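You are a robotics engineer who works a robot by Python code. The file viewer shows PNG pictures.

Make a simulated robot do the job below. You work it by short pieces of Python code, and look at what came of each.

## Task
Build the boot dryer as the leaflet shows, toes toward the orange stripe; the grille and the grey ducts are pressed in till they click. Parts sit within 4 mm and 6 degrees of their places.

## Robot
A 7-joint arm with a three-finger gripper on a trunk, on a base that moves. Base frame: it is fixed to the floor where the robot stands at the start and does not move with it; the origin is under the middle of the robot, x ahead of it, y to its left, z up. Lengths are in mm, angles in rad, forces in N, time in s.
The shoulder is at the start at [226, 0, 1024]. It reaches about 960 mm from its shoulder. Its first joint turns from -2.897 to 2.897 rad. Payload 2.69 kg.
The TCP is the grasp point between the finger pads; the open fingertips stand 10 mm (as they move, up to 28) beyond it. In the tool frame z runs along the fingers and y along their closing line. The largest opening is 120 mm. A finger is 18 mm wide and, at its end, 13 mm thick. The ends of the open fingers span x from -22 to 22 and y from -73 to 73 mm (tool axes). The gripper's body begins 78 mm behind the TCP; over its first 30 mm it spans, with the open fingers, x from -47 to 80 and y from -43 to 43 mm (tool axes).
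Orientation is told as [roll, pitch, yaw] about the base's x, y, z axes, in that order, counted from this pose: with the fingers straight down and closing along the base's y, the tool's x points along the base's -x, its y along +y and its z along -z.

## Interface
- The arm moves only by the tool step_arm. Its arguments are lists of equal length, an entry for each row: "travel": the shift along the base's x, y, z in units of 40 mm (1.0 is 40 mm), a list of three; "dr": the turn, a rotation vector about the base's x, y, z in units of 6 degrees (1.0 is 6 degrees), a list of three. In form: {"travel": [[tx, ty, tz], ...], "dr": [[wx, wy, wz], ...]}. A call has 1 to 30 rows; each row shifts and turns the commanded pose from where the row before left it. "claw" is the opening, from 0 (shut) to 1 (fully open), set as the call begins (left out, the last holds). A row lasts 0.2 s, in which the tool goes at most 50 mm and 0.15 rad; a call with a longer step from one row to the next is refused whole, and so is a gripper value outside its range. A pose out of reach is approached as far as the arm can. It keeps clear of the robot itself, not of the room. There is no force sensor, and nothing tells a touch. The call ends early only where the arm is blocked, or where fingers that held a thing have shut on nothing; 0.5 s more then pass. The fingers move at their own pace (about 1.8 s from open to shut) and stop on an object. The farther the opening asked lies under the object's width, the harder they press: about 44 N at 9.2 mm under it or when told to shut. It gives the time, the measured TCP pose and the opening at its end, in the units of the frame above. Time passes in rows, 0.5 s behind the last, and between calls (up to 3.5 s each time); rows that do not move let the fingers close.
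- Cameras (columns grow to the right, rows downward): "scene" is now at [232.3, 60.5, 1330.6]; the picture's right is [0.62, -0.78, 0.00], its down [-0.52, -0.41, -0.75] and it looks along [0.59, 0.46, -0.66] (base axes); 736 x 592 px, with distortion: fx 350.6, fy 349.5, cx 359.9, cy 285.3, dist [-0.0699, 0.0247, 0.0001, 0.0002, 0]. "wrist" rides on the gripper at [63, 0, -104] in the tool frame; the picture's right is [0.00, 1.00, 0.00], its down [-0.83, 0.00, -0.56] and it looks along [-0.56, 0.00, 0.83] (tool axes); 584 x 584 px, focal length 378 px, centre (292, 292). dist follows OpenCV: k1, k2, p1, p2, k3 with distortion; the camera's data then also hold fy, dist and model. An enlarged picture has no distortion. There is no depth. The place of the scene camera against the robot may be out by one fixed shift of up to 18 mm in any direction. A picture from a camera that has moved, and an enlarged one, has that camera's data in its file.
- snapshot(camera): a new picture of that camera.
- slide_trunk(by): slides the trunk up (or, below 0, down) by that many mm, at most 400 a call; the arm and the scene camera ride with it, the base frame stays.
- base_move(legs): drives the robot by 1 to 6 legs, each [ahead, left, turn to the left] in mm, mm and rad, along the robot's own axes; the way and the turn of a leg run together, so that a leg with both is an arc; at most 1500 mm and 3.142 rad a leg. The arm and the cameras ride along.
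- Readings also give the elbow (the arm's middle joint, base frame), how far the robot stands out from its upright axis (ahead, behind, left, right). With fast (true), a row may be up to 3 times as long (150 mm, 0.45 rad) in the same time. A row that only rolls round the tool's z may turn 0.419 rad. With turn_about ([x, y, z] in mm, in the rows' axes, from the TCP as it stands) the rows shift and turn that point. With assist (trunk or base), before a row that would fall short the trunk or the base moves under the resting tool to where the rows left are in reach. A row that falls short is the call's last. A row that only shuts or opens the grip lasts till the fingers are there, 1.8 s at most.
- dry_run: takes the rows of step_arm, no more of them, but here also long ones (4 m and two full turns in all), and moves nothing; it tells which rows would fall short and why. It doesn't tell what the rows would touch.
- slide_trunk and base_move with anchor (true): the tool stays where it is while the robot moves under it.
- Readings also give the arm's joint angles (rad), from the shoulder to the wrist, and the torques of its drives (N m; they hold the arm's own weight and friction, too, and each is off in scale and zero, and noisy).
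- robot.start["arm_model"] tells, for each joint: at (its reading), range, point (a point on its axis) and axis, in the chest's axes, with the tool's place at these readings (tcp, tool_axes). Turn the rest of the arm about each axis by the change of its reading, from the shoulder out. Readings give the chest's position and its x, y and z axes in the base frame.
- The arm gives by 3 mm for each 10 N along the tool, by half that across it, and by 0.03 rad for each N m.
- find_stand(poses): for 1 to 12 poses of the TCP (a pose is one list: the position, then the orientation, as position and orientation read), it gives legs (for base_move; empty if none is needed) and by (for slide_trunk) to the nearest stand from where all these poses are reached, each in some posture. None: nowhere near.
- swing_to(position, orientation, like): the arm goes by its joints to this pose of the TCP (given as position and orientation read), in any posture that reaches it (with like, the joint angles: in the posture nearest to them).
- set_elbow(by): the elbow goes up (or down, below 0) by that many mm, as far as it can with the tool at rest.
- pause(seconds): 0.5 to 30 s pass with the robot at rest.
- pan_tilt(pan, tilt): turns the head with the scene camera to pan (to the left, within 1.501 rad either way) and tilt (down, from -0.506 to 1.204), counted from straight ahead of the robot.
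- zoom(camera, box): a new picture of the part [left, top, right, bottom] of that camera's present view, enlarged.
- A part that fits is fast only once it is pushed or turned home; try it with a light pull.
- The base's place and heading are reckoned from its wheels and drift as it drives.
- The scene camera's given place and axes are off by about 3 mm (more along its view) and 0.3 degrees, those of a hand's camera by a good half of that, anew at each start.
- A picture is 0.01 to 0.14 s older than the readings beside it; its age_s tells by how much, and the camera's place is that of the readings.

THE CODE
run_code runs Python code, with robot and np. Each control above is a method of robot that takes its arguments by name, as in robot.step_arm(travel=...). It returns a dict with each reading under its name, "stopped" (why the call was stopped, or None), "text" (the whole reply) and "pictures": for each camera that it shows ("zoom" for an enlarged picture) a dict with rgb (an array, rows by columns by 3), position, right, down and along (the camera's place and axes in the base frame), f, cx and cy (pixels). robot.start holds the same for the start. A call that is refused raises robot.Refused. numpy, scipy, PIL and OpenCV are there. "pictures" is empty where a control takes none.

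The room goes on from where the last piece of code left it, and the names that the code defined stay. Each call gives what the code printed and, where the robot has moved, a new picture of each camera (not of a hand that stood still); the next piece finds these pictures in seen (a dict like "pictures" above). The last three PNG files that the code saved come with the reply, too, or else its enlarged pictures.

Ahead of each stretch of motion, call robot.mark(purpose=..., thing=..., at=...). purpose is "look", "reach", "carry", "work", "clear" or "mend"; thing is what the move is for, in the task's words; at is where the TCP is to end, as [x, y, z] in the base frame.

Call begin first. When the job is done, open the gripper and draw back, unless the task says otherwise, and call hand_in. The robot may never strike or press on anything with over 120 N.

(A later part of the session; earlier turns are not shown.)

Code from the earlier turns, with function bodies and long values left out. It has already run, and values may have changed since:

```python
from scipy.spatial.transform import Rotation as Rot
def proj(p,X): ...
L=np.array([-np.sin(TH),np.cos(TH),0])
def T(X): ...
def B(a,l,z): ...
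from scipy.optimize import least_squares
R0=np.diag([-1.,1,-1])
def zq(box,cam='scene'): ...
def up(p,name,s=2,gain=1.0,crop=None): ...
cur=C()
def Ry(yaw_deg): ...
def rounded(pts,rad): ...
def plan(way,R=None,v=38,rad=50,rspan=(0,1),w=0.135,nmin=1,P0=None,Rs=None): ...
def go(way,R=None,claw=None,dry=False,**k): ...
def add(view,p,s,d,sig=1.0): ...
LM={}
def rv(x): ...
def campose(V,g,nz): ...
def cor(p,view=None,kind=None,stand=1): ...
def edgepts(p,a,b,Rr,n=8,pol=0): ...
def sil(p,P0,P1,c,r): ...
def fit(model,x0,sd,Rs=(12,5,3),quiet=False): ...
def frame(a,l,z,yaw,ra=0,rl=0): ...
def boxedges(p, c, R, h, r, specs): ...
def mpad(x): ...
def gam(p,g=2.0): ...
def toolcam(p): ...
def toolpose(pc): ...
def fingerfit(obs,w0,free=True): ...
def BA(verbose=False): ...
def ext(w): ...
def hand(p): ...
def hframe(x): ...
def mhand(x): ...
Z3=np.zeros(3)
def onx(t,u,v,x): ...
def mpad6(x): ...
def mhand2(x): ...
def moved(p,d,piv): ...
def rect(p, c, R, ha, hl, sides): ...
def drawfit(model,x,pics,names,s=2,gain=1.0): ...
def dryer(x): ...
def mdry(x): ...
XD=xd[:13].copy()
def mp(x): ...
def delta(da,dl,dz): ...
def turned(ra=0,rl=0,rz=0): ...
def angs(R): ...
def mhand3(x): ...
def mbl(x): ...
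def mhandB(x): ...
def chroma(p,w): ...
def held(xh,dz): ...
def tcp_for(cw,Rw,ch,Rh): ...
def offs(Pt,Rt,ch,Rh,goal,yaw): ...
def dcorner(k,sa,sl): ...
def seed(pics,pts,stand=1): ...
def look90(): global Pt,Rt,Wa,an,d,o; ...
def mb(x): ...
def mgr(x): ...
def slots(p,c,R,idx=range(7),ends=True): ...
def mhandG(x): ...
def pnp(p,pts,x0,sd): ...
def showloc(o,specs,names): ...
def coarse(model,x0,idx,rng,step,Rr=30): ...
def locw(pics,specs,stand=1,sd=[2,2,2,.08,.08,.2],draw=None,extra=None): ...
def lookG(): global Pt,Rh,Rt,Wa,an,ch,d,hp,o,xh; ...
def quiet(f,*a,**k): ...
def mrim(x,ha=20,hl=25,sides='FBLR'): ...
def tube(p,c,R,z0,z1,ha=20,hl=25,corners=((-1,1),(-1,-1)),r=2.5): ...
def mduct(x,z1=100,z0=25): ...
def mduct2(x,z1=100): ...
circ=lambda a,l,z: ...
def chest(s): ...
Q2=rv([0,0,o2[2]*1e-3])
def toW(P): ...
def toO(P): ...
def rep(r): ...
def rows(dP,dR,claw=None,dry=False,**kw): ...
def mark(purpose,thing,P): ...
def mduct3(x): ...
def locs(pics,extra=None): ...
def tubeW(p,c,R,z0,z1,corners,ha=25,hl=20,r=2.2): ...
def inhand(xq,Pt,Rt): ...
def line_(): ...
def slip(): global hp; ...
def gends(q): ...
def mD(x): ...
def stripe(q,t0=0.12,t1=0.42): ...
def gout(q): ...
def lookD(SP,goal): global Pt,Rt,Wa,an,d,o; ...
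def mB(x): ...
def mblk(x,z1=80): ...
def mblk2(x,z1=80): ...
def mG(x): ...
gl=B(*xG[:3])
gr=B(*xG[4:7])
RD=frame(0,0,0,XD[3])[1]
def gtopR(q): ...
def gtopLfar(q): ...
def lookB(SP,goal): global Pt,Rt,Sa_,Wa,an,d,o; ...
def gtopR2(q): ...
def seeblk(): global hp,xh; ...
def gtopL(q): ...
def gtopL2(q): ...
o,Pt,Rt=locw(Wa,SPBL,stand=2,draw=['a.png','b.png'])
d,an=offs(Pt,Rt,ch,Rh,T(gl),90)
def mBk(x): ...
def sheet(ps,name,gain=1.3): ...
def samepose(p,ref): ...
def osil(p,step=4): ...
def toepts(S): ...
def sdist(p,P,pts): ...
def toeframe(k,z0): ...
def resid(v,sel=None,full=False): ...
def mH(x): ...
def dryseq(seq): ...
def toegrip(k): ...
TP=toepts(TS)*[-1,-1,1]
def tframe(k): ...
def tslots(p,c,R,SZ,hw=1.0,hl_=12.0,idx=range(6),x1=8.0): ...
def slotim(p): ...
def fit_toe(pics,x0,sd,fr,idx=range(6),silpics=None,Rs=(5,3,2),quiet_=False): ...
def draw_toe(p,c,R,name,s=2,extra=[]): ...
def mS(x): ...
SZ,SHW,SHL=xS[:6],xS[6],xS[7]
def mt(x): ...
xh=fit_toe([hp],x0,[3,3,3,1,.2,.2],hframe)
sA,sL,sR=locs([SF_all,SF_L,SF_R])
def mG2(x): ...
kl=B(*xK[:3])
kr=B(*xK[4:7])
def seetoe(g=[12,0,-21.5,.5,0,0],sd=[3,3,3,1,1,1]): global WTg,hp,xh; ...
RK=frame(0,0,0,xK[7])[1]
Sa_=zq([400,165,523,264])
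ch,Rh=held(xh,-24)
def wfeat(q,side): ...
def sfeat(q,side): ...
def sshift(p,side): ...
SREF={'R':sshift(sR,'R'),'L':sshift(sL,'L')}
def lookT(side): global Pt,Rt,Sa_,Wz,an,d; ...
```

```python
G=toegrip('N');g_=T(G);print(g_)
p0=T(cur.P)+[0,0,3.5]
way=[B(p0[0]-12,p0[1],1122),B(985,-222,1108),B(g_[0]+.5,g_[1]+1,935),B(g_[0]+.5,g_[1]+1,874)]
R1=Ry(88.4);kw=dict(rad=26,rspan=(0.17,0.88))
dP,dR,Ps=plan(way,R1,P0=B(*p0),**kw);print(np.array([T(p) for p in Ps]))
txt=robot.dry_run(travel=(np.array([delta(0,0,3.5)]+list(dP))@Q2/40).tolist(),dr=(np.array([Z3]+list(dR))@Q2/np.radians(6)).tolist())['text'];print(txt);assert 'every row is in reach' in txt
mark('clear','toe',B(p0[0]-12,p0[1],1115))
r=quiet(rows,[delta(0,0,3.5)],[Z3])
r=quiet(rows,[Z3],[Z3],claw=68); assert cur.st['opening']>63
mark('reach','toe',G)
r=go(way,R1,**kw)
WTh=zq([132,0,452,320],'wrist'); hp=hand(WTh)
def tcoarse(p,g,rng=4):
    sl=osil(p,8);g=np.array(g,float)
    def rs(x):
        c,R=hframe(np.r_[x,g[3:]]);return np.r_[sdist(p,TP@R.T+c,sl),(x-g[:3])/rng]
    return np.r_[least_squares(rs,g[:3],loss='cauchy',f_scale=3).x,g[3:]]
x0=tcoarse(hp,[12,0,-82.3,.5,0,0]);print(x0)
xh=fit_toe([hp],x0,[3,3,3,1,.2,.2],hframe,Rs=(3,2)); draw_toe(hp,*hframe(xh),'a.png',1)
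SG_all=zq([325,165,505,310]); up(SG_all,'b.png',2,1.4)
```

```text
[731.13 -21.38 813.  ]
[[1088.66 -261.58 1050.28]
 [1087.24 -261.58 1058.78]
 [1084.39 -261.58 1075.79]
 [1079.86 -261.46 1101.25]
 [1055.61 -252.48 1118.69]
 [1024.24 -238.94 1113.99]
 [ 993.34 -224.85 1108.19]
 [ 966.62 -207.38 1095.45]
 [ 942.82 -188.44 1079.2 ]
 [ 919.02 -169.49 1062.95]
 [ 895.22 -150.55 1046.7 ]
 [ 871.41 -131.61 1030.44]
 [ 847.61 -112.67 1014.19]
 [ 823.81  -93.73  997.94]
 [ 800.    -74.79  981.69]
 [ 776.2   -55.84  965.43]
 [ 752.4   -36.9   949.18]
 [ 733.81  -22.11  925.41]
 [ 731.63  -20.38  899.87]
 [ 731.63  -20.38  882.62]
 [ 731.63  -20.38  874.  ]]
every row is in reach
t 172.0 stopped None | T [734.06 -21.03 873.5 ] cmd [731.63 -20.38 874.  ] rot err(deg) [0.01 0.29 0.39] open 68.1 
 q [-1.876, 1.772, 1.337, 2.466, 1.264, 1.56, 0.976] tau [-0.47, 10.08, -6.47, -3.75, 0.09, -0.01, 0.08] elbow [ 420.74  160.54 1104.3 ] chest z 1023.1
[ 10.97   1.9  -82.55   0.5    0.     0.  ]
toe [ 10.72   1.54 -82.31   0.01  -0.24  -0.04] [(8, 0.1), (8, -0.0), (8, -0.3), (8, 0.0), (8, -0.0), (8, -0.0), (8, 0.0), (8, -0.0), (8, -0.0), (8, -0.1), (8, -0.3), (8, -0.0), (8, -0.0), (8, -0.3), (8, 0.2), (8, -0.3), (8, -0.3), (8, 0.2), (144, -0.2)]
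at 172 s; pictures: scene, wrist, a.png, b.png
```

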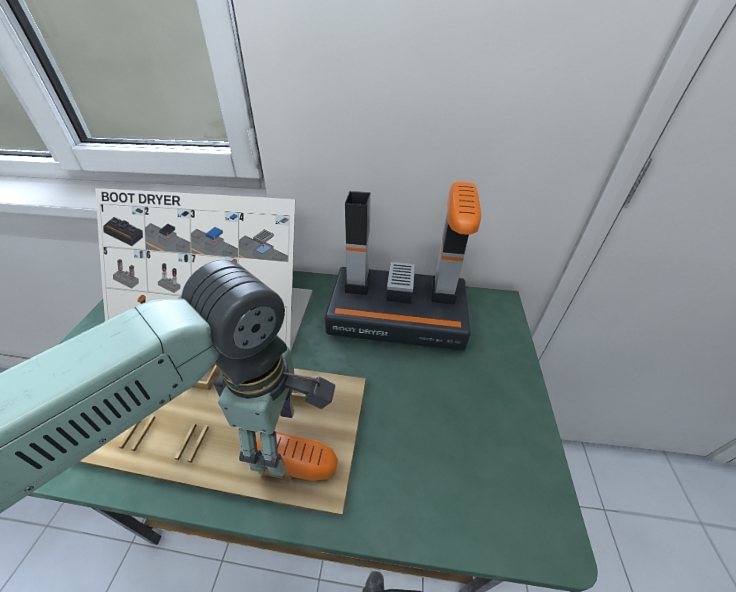

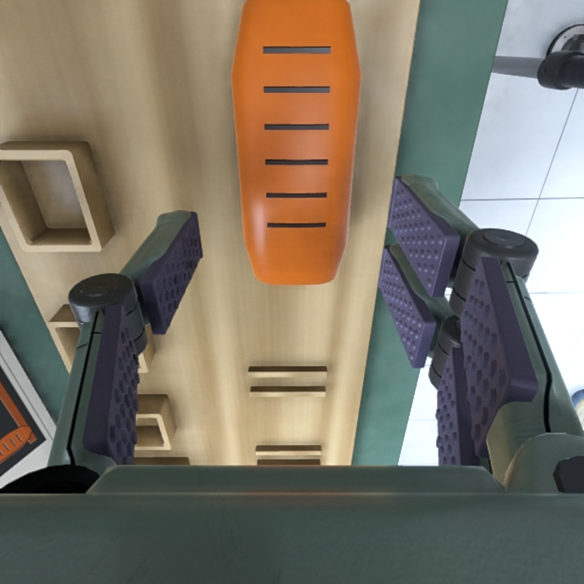

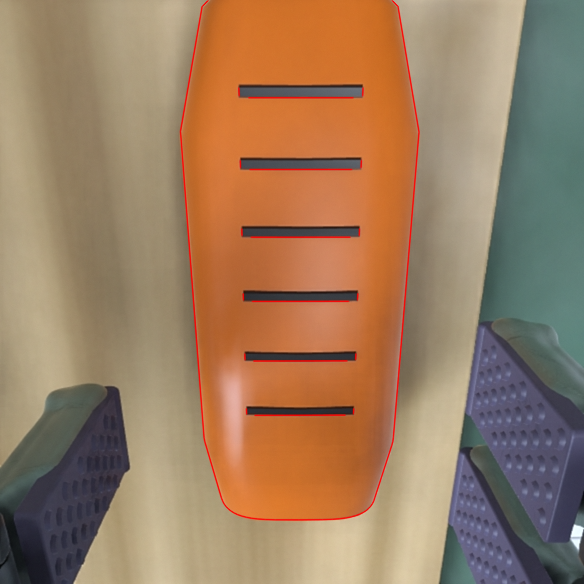

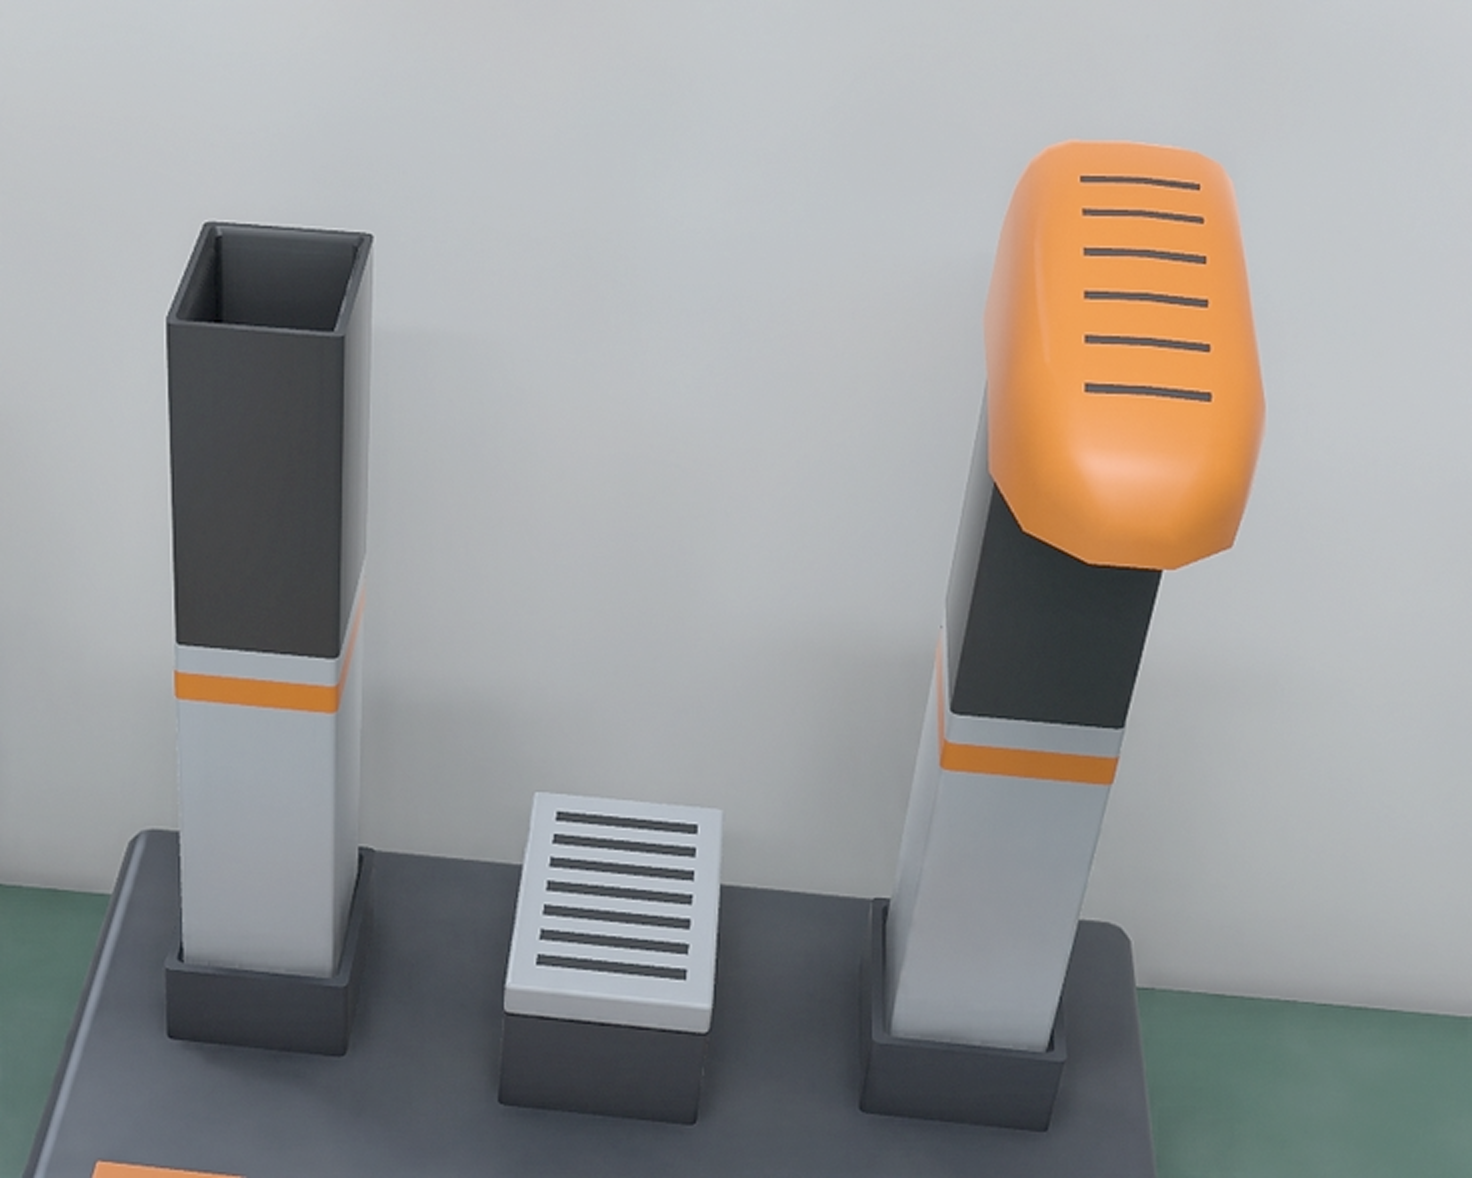

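```python
RH=cur.R@R0
tgt=cur.P+RH@np.array([0,xh[1]*0.8,0])+[0,0,xh[2]+21.0]
mark('reach','toe',tgt)
r=go([tgt],turned(0,0,-0.25),v=20)
def seetoe(g=[12,0,-21.5,.4,0,0],sd=[3,3,3,1,1,1]):
    global hp,xh,WTg
    WTg=zq([92,0,492,400],'wrist'); hp=hand(WTg)
    xh=fit_toe([hp],tcoarse(hp,g),sd,hframe,Rs=(4,3,2)); draw_toe(hp,*hframe(xh),'a.png',1)
seetoe()
if abs(xh[1])<2.0:
    r=rows([RH@np.array([0,xh[1]*0.8,0])]+[Z3]*2,[Z3]*3,claw=41) if abs(xh[1])>0.8 else rows([Z3],[Z3],claw=41)
    seetoe(np.r_[xh[0],0,xh[2:]])
```

```text
t 173.6 stopped None | T [731.82 -22.31 811.  ] cmd [730.39 -20.34 812.69] rot err(deg) [0.01 0.29 0.3 ] open 68.1 
 q [-1.864, 1.71, 1.527, 2.505, 1.45, 1.487, 0.956] tau [0.09, 10.3, -6.44, -2.06, 0.11, -0.06, 0.04] elbow [ 423.58  164.3  1074.2 ] chest z 1023.1
toe [ 12.06   0.32 -21.48   0.49  -0.28  -0.17] [(8, 0.1), (8, 0.1), (8, -0.2), (8, 0.1), (8, 0.0), (8, -0.2), (8, -0.0), (8, -0.2), (8, 0.3), (8, -0.0), (8, 0.0), (8, 0.2), (8, 0.0), (8, -0.3), (8, 0.2), (8, -0.2), (8, -0.4), (8, 0.2), (141, -0.1)]
t 174.5 stopped None | T [731.82 -22.31 811.  ] cmd [730.39 -20.34 812.69] rot err(deg) [0.01 0.29 0.3 ] open 50.3 
 q [-1.864, 1.71, 1.527, 2.505, 1.45, 1.487, 0.956] tau [-0.06, 10.51, -6.56, -2.03, 0.1, -0.01, 0.06] elbow [ 423.58  164.3  1074.2 ] chest z 1023.1
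toe [ 12.1    0.18 -21.48   0.49  -0.26  -0.21] [(8, 0.1), (8, 0.0), (8, -0.1), (8, 0.1), (8, 0.0), (8, 0.0), (8, 0.0), (8, 0.0), (8, 0.2), (8, 0.0), (8, -0.0), (8, 0.2), (8, -0.1), (8, -0.3), (8, 0.2), (8, -0.2), (8, -0.3), (8, 0.2), (139, -0.1)]
at 175 s; pictures: scene, wrist, a.png
```

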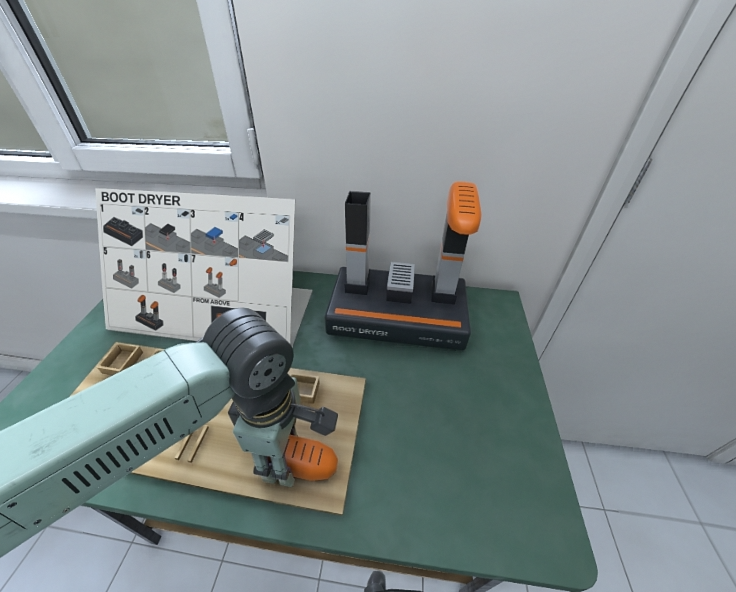

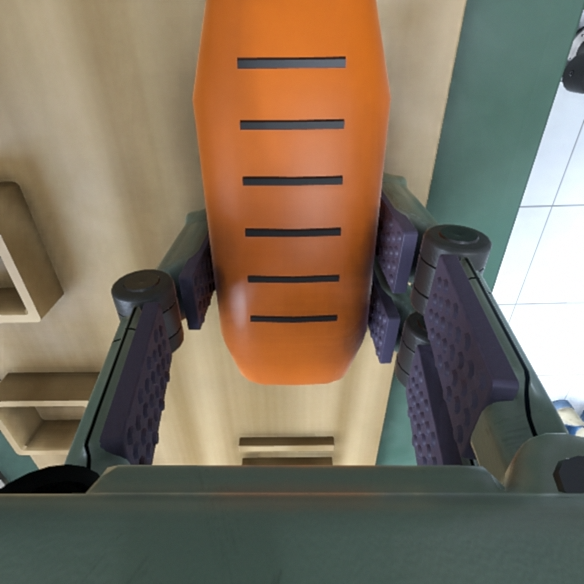

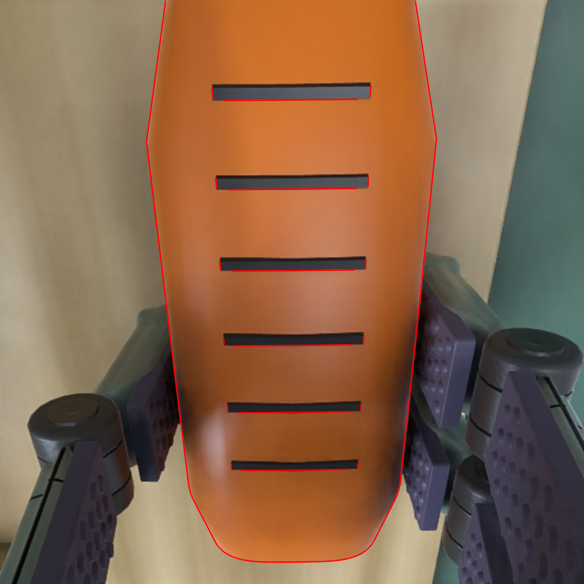

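```python
ch,Rh=held(xh,-24)
Pg,Rg=tcp_for(kl+[0,0,11],RK,ch,Rh); print(T(Pg),angs(Rg@R0))
Pg2=Pg+delta(0.8,0.3,0); Rg2=rv([0,0,np.radians(-0.45)])@Rg
p0=T(cur.P)
way=[B(p0[0]+2,p0[1]-2,p0[2]+100),B(975,-76,1092),Pg2+delta(0,0,18),Pg2]
kw=dict(rad=45,rspan=(0.14,0.86))
dP,dR,Ps=plan(way,Rg2,**kw);print(np.array([T(p) for p in Ps]))
txt=robot.dry_run(travel=(dP@Q2/40).tolist(),dr=(dR@Q2/np.radians(6)).tolist())['text'];print(txt);assert 'every row is in reach' in txt
mark('carry','toe',Pg-[0,0,11+24])
r=go(way,Rg2,**kw)
seetoe(xh); ch,Rh=held(xh,-24)
lookT('L')
```

```text
[1090.29  -78.7  1087.5 ] [-1.21  0.26  0.21]
[[ 730.39  -20.34  812.69]
 [ 730.55  -20.5   820.36]
 [ 730.85  -20.8   835.69]
 [ 731.31  -21.26  858.7 ]
 [ 734.17  -22.34  889.15]
 [ 746.42  -25.35  916.92]
 [ 767.43  -30.09  938.56]
 [ 791.72  -35.46  956.53]
 [ 816.01  -40.84  974.49]
 [ 840.3   -46.21  992.45]
 [ 864.6   -51.58 1010.4 ]
 [ 888.89  -56.96 1028.36]
 [ 913.19  -62.33 1046.31]
 [ 937.48  -67.7  1064.27]
 [ 963.13  -72.45 1080.35]
 [ 991.47  -75.58 1091.54]
 [1021.51  -76.96 1097.41]
 [1051.99  -77.59 1100.87]
 [1074.95  -78.07 1100.75]
 [1088.63  -78.35 1094.59]
 [1091.09  -78.4  1087.5 ]]
every row is in reach
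t 179.0 stopped None | T [1092.57  -76.82 1088.8 ] cmd [1091.09  -78.4  1087.5 ] rot err(deg) [ 0.2  -0.1   0.49] open 50.3 
 q [-0.665, 1.969, 1.333, 0.887, 1.396, 2.002, 2.852] tau [-0.38, 20.99, -6.24, -1.71, -0.01, 0.03, 0.03] elbow [ 774.42  -13.55 1172.9 ] chest z 1023.2
toe [ 12.1    0.22 -21.47   0.49  -0.17  -0.16] [(8, 0.1), (8, -0.0), (8, -0.0), (8, 0.1), (8, -0.0), (8, -0.0), (8, 0.1), (8, -0.0), (8, 0.2), (8, 0.0), (8, -0.0), (8, -0.0), (8, -0.1), (8, -0.0), (8, -0.0), (8, -0.2), (8, -0.0), (8, 0.1), (136, -0.1)]
scene shift [ 0.08 -0.47]
x [ 0.88 -0.68 -0.21  0.07 -0.03  0.06] 
 edges [(8, 0.5), (8, 1.0), (8, 0.1), (8, 0.3), (8, 0.5), (8, 0.1), (8, -0.8), (8, -0.7), (8, -0.2), (8, 0.2), (8, -0.3), (8, 0.2), (8, 0.2), (8, -0.3), (8, 0.2), (8, 0.2)]
tool [1090.96  -77.69 1089.54] cmd [1091.09  -78.4  1087.5 ] rot [ 0.18 -0.13  0.75]
wrist only:
part [1103.06  -77.38 1044.05] to go [ -0.75  -1.3  -13.08] yaw,ra,rl [-0.41  0.27 -0.08] (dryer yaw -0.63 )
joint [ 0.92  0.13  0.44 -0.03 -0.   -0.06] [(7, 1.6), (5, 1.8), (8, 0.5), (8, -0.3), (8, 0.7), (8, -0.6), (8, -0.4), (8, -0.7), (8, -0.2), (8, -0.2), (8, -0.5), (8, 0.0), (8, -0.2), (8, -0.5), (8, 0.0), (8, 0.0), (8, 0.0), (8, 0.1), (8, 0.2), (8, 0.0), (8, 0.1), (8, -0.1), (8, 0.1), (8, -0.0), (8, -0.0), (8, 0.0), (8, -0.0), (8, -0.1), (90, -0.3)]
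part [1103.39  -76.76 1044.7 ] to go [ -1.07  -1.92 -13.72] yaw,ra,rl [-0.53  0.19 -0.01] (dryer yaw -0.63 )
at 179 s; pictures: scene, wrist, a.png, c.png
```

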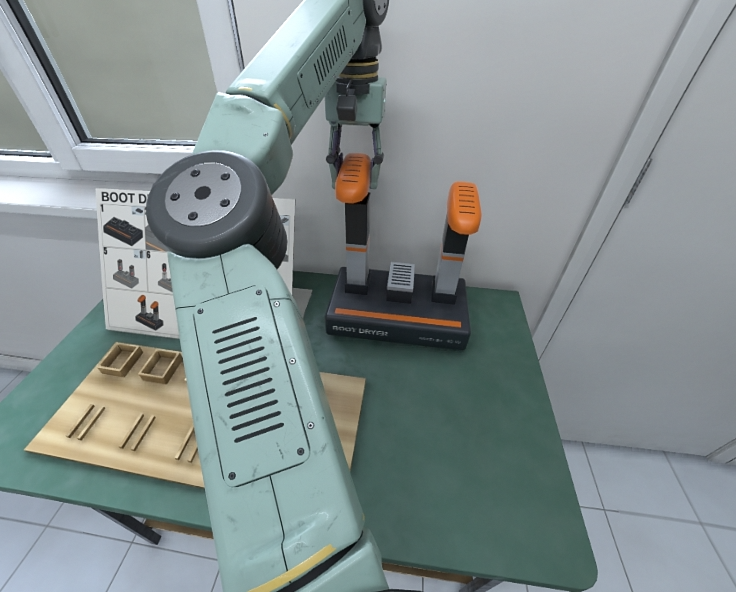

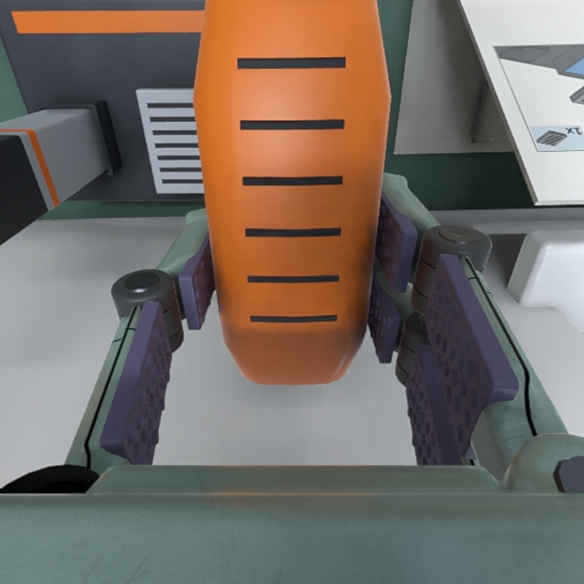

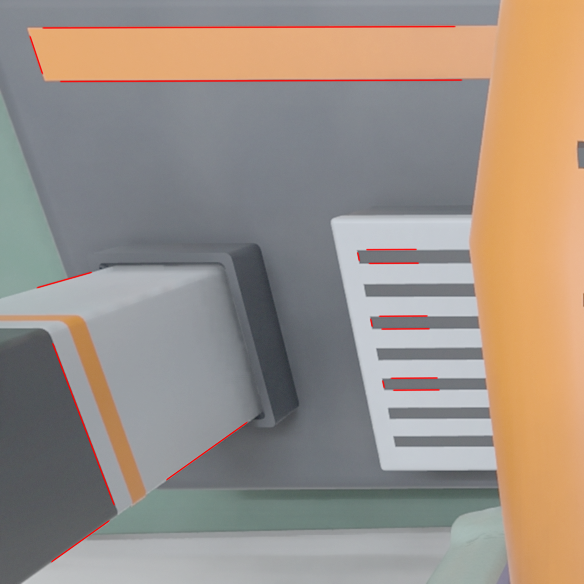

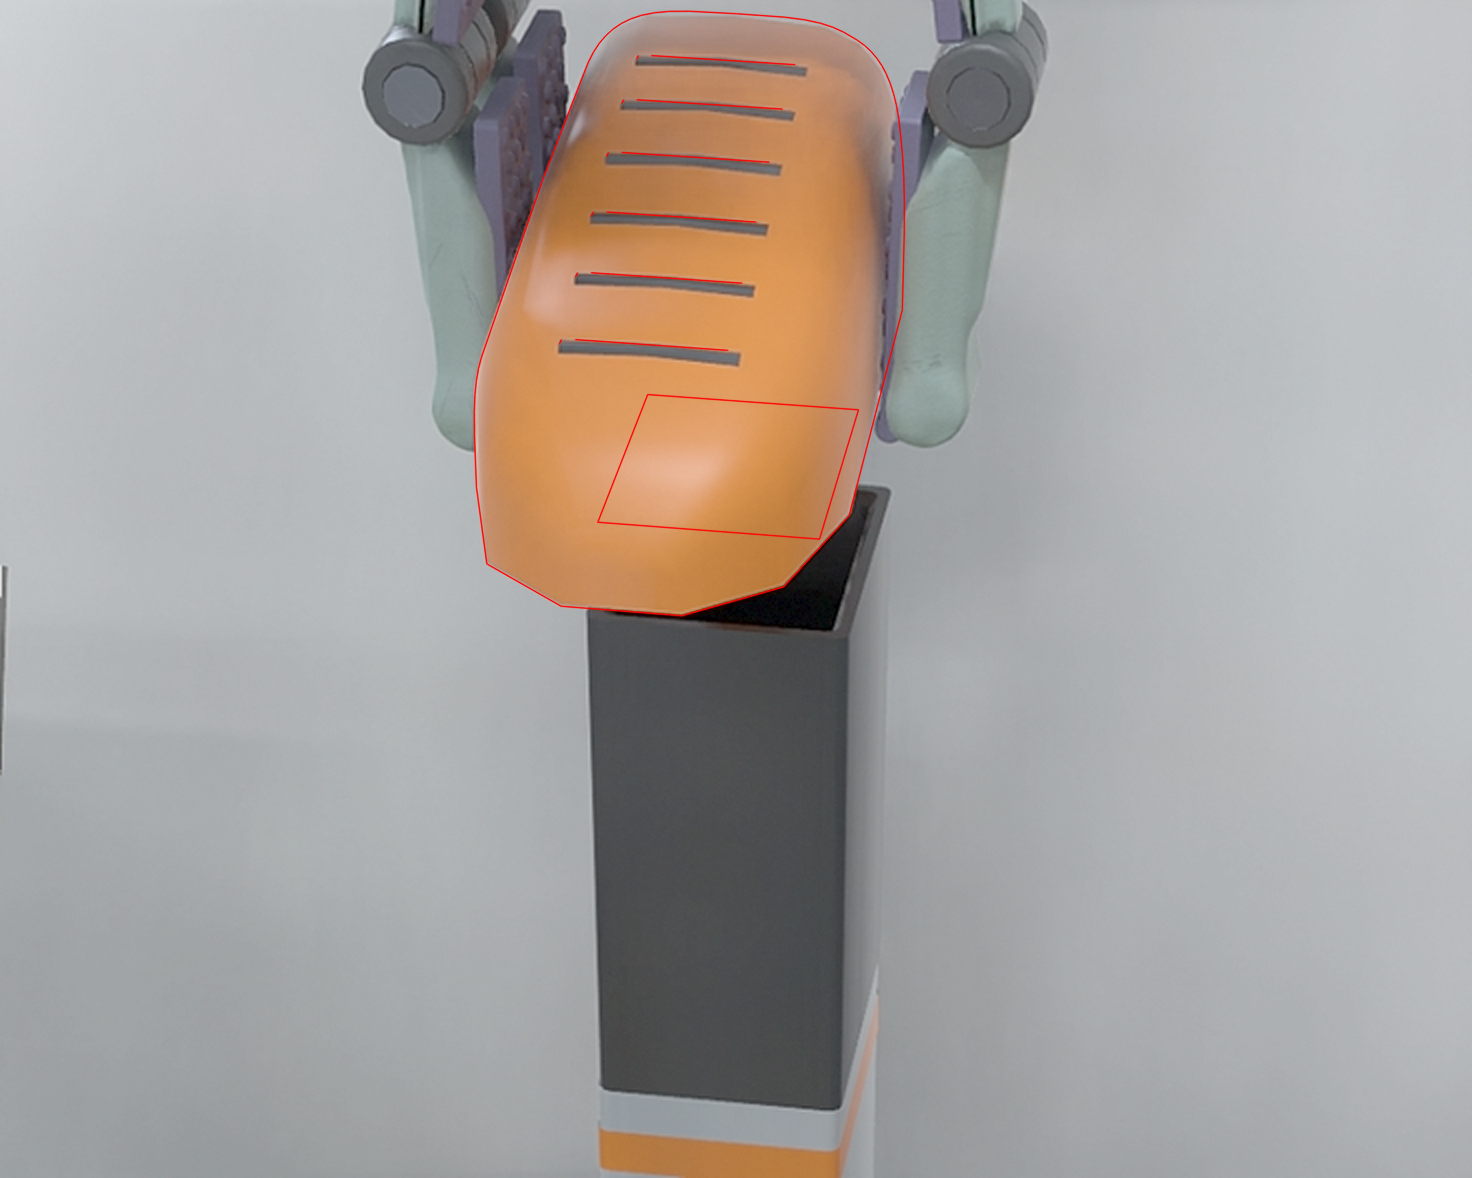

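```python
r=quiet(go,[cur.P+delta(-0.3,-1.1,-10)],turned(0,0,-0.1),v=5)
lookT('L'); line_()
```

```text
scene shift [ 0.  -0.5]
x [-0.38 -0.99  0.29  0.08 -0.01  0.09] 
 edges [(8, 0.4), (8, 0.9), (8, 0.2), (8, 0.3), (8, 0.5), (8, 0.1), (8, -1.0), (8, -0.7), (8, 0.0), (8, 0.2), (8, -0.5), (8, 0.3), (8, 0.2), (8, -0.2), (8, 0.0), (8, 0.3)]
tool [1090.79  -80.8  1078.96] cmd [1090.79  -79.5  1077.5 ] rot [ 0.11 -0.14  0.82]
wrist only:
part [1102.91  -80.56 1033.48] to go [-0.6   1.88 -2.5 ] yaw,ra,rl [-0.44  0.2  -0.09] (dryer yaw -0.63 )
joint [-0.09 -0.23  0.96 -0.02  0.07 -0.05] [(7, 1.9), (3, 1.9), (8, 0.6), (8, -0.3), (8, 0.6), (8, -0.7), (8, -0.5), (8, -0.7), (8, -0.0), (8, -0.3), (8, -0.5), (8, 0.1), (8, -0.0), (8, -0.4), (8, -0.2), (8, -0.0), (8, 0.1), (8, -0.0), (8, 0.2), (8, -0.0), (8, 0.1), (8, -0.0), (8, 0.1), (8, -0.0), (8, 0.0), (8, 0.0), (8, -0.0), (8, 0.0), (93, -0.3)]
part [1103.4   -80.07 1034.12] to go [-1.08  1.39 -3.15] yaw,ra,rl [-0.58  0.14  0.03] (dryer yaw -0.63 )
cmd [1090.79  -79.5  1077.5 ] tool [1091.38  -80.24 1079.63] togo [-1.08  1.39 -3.15] ang [-0.58  0.14  0.03] tau [0.01, 20.47, -6.12, -2.01, 0.07, 0.02, 0.08] open 50.3
at 180 s; pictures: scene, wrist, a.png, c.png
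```

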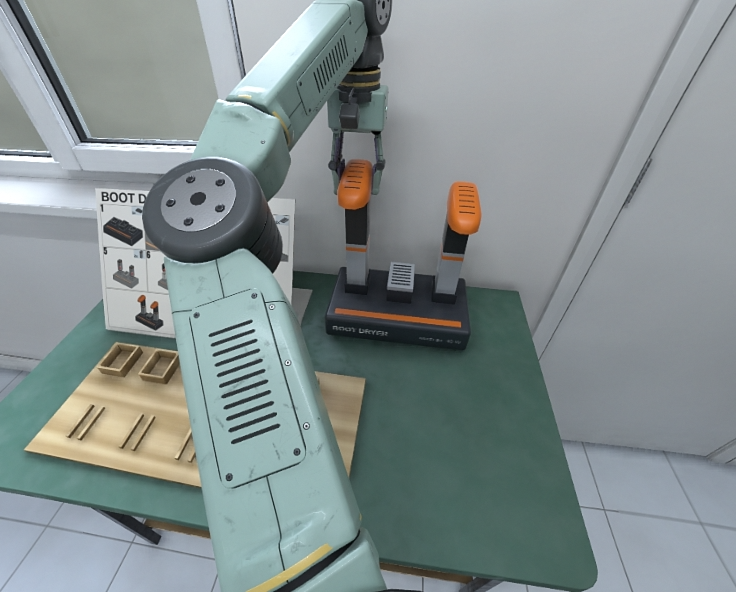

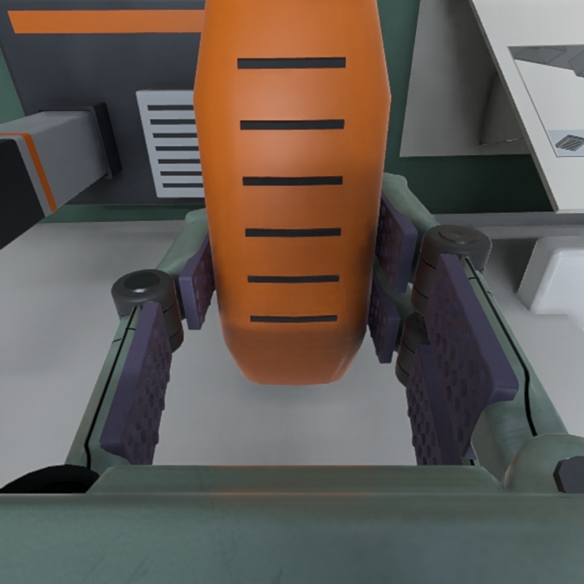

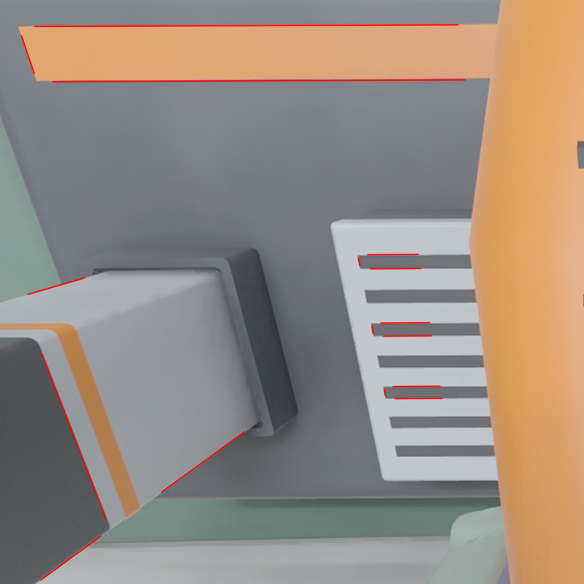

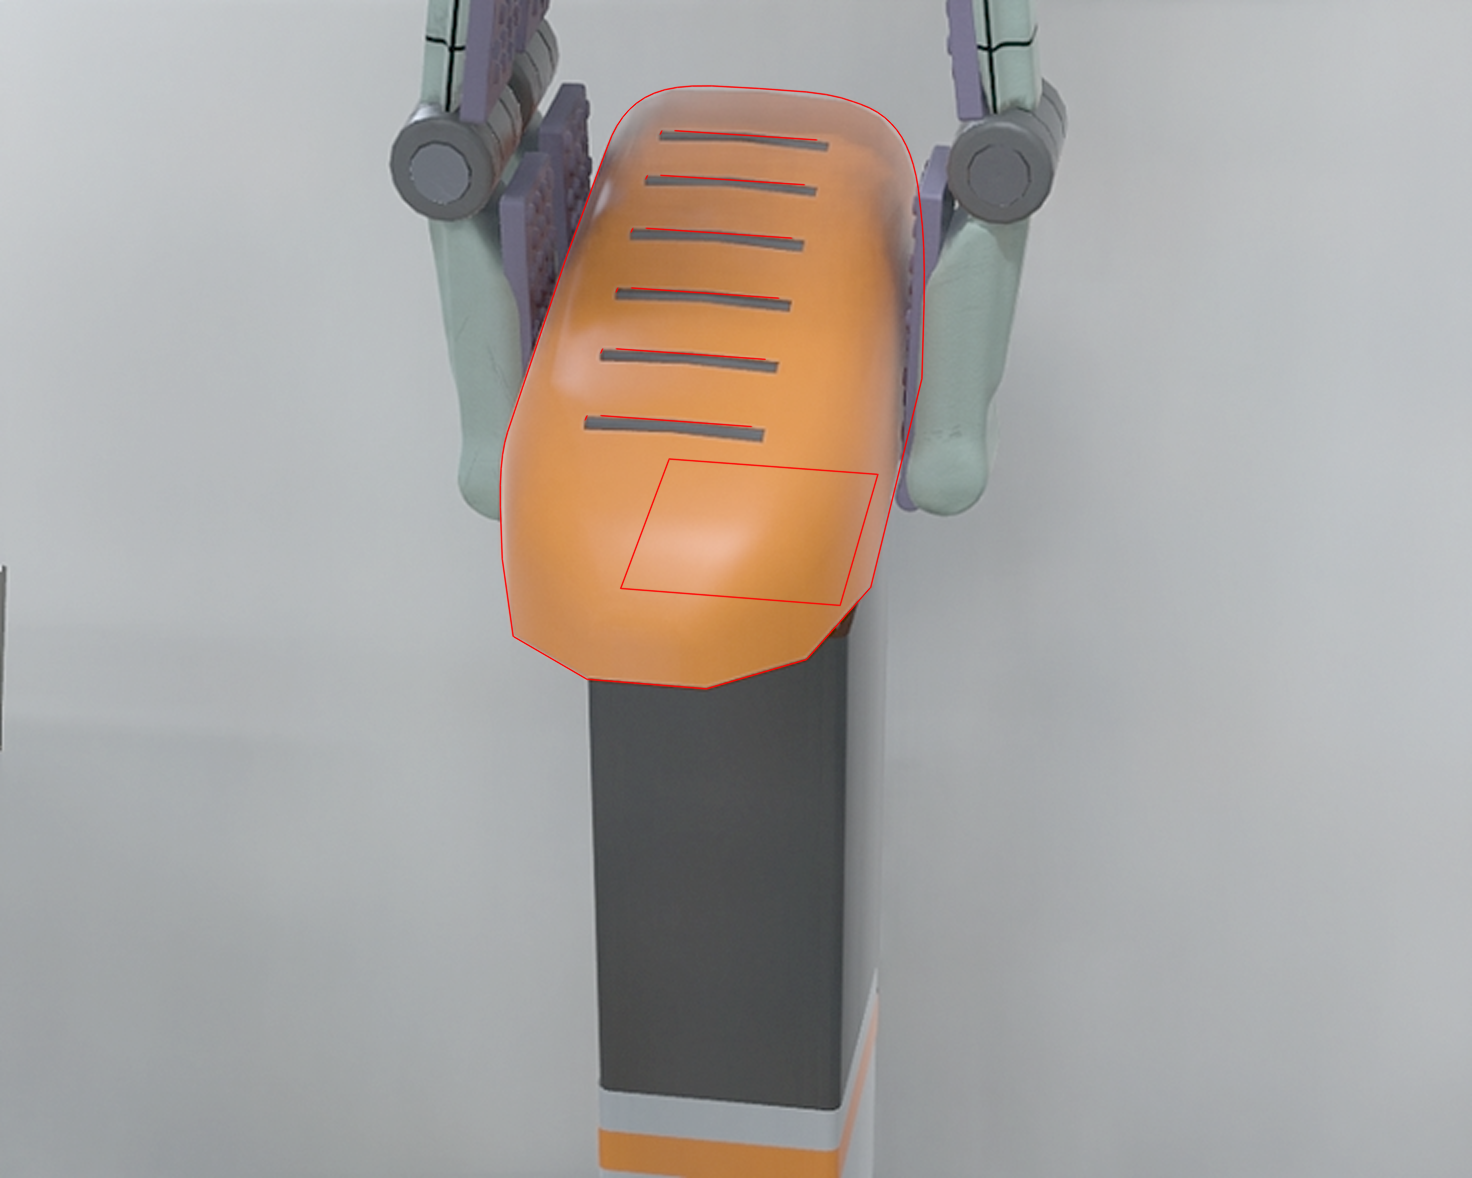

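```python
r=quiet(rows,[delta(-0.2,0.6,-0.7),delta(-0.1,0.4,-0.7)],[Z3]*2)
quiet(lookT,'L'); line_()
if -1.4<d[0]<0.7 and abs(d[1])<0.9:
    r=quiet(go,[cur.P+delta((d[0]+.4)*.4,d[1]*.4,-8.5)],v=3); quiet(lookT,'L'); line_()
    if d[2]>5.3 and cur.st['joint torques'][1]>18.8:
        r=quiet(go,[cur.P+delta((d[0]+.4)*.4,d[1]*.4,-(24-d[2])-4.5)],v=5); quiet(lookT,'L'); line_()
```

```text
cmd [1090.49  -78.5  1076.1 ] tool [1090.14  -79.24 1078.5 ] togo [ 0.11  0.33 -2.03] ang [-0.55  0.21 -0.02] tau [-0.42, 20.4, -6.68, -1.78, 0.04, -0.04, 0.06] open 50.3
cmd [1090.7   -78.37 1067.6 ] tool [1091.35  -78.96 1068.92] togo [-1.03  0.12  7.57] ang [-0.55  0.13  0.06] tau [-0.07, 20.82, -6.52, -1.81, 0.07, 0.04, 0.05] open 50.3
cmd [1090.45  -78.32 1046.67] tool [1090.95  -78.15 1051.81] togo [-0.71 -0.55 24.66] ang [-0.5  -0.07 -0.04] tau [-0.73, 16.88, -5.25, -1.27, 0.08, 0.26, 0.01] open 50.3
at 184 s; pictures: scene, wrist, a.png, c.png
```

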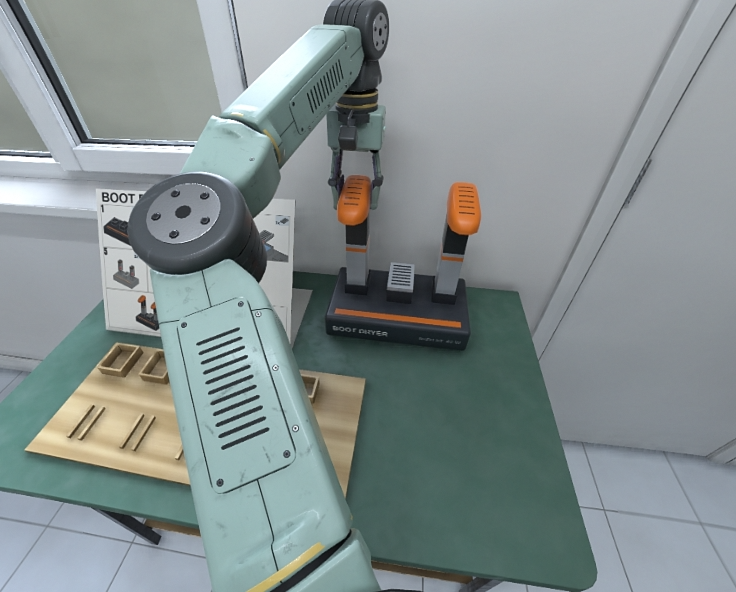

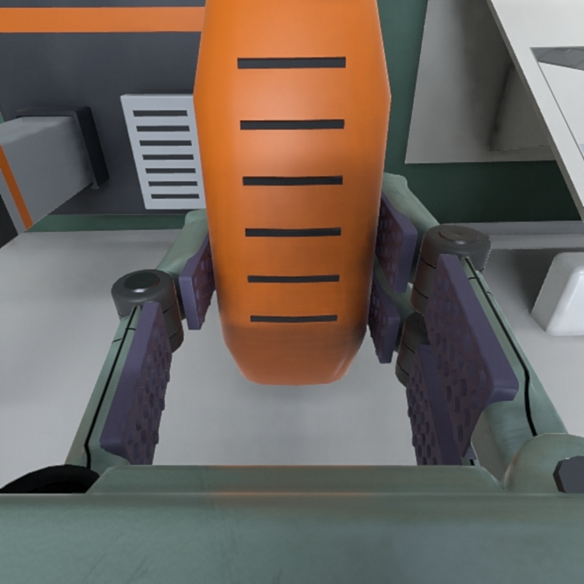

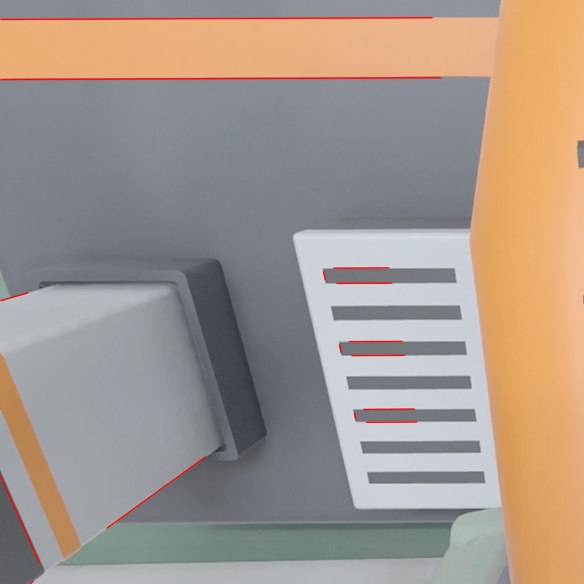

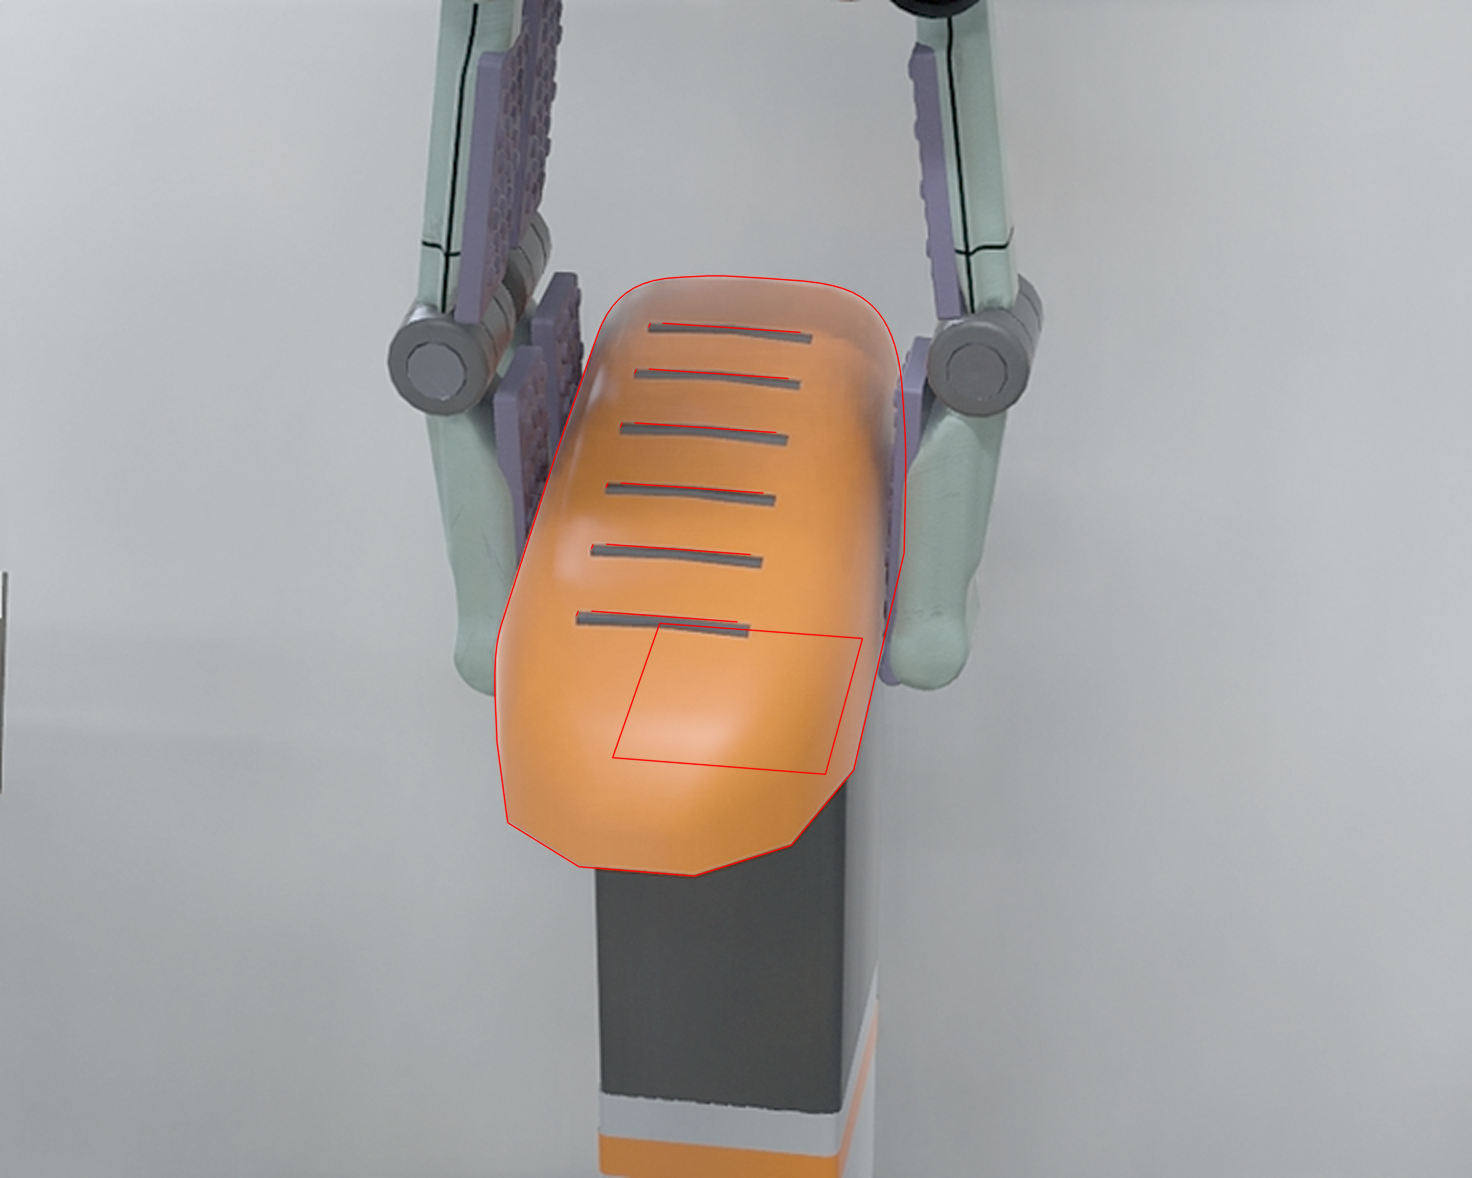

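```python
p0=T(cur.P)+[0,0,3.5]
way=[B(p0[0]-12,p0[1],1122),B(900,-45,1125)]
kw=dict(rad=26)
dP,dR,Ps=plan(way,None,P0=B(*p0),**kw);print(np.array([T(p) for p in Ps]))
txt=robot.dry_run(travel=(np.array([delta(0,0,3.5)]+list(dP))@Q2/40).tolist(),dr=(np.array([Z3]+list(dR))@Q2/np.radians(6)).tolist())['text'];print(txt);assert 'every row is in reach' in txt
mark('clear','toe',way[-1])
r=quiet(rows,[delta(0,0,3.5)],[Z3])
r=quiet(rows,[Z3],[Z3],claw=85); assert cur.st['opening']>75
r=go(way,None,**kw)
SH_all=zq([305,160,545,353]); up(SH_all,'a.png',2,1.3)
SH_mid=zq([325,165,505,310]); SH_L=zq([296,160,419,259]); SH_R=zq([400,165,523,264])
WH=zq([0,150,340,490],'wrist'); up(WH,'b.png',2,1.4)
```

```text
[[1090.45  -78.32 1050.17]
 [1089.    -78.32 1058.85]
 [1086.09  -78.32 1076.22]
 [1081.36  -78.25 1102.19]
 [1055.76  -74.08 1122.28]
 [1021.15  -67.62 1122.96]
 [ 986.54  -61.16 1123.55]
 [ 951.92  -54.7  1124.13]
 [ 925.96  -49.85 1124.56]
 [ 908.65  -46.62 1124.85]
 [ 900.    -45.   1125.  ]]
every row is in reach
t 187.5 stopped None | T [ 900.46  -48.4  1126.3 ] cmd [ 900.  -45. 1125.] rot err(deg) [ 0.02 -0.27  0.02] open 85.2 
 q [-1.258, 2.014, 1.056, 1.62, 1.058, 2.011, 2.571] tau [0.29, 13.26, -6.83, -4.74, -0.01, 0.1, 0.09] elbow [ 620.4   103.59 1193.6 ] chest z 1023.8
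at 188 s; pictures: scene, wrist, a.png, b.png
```

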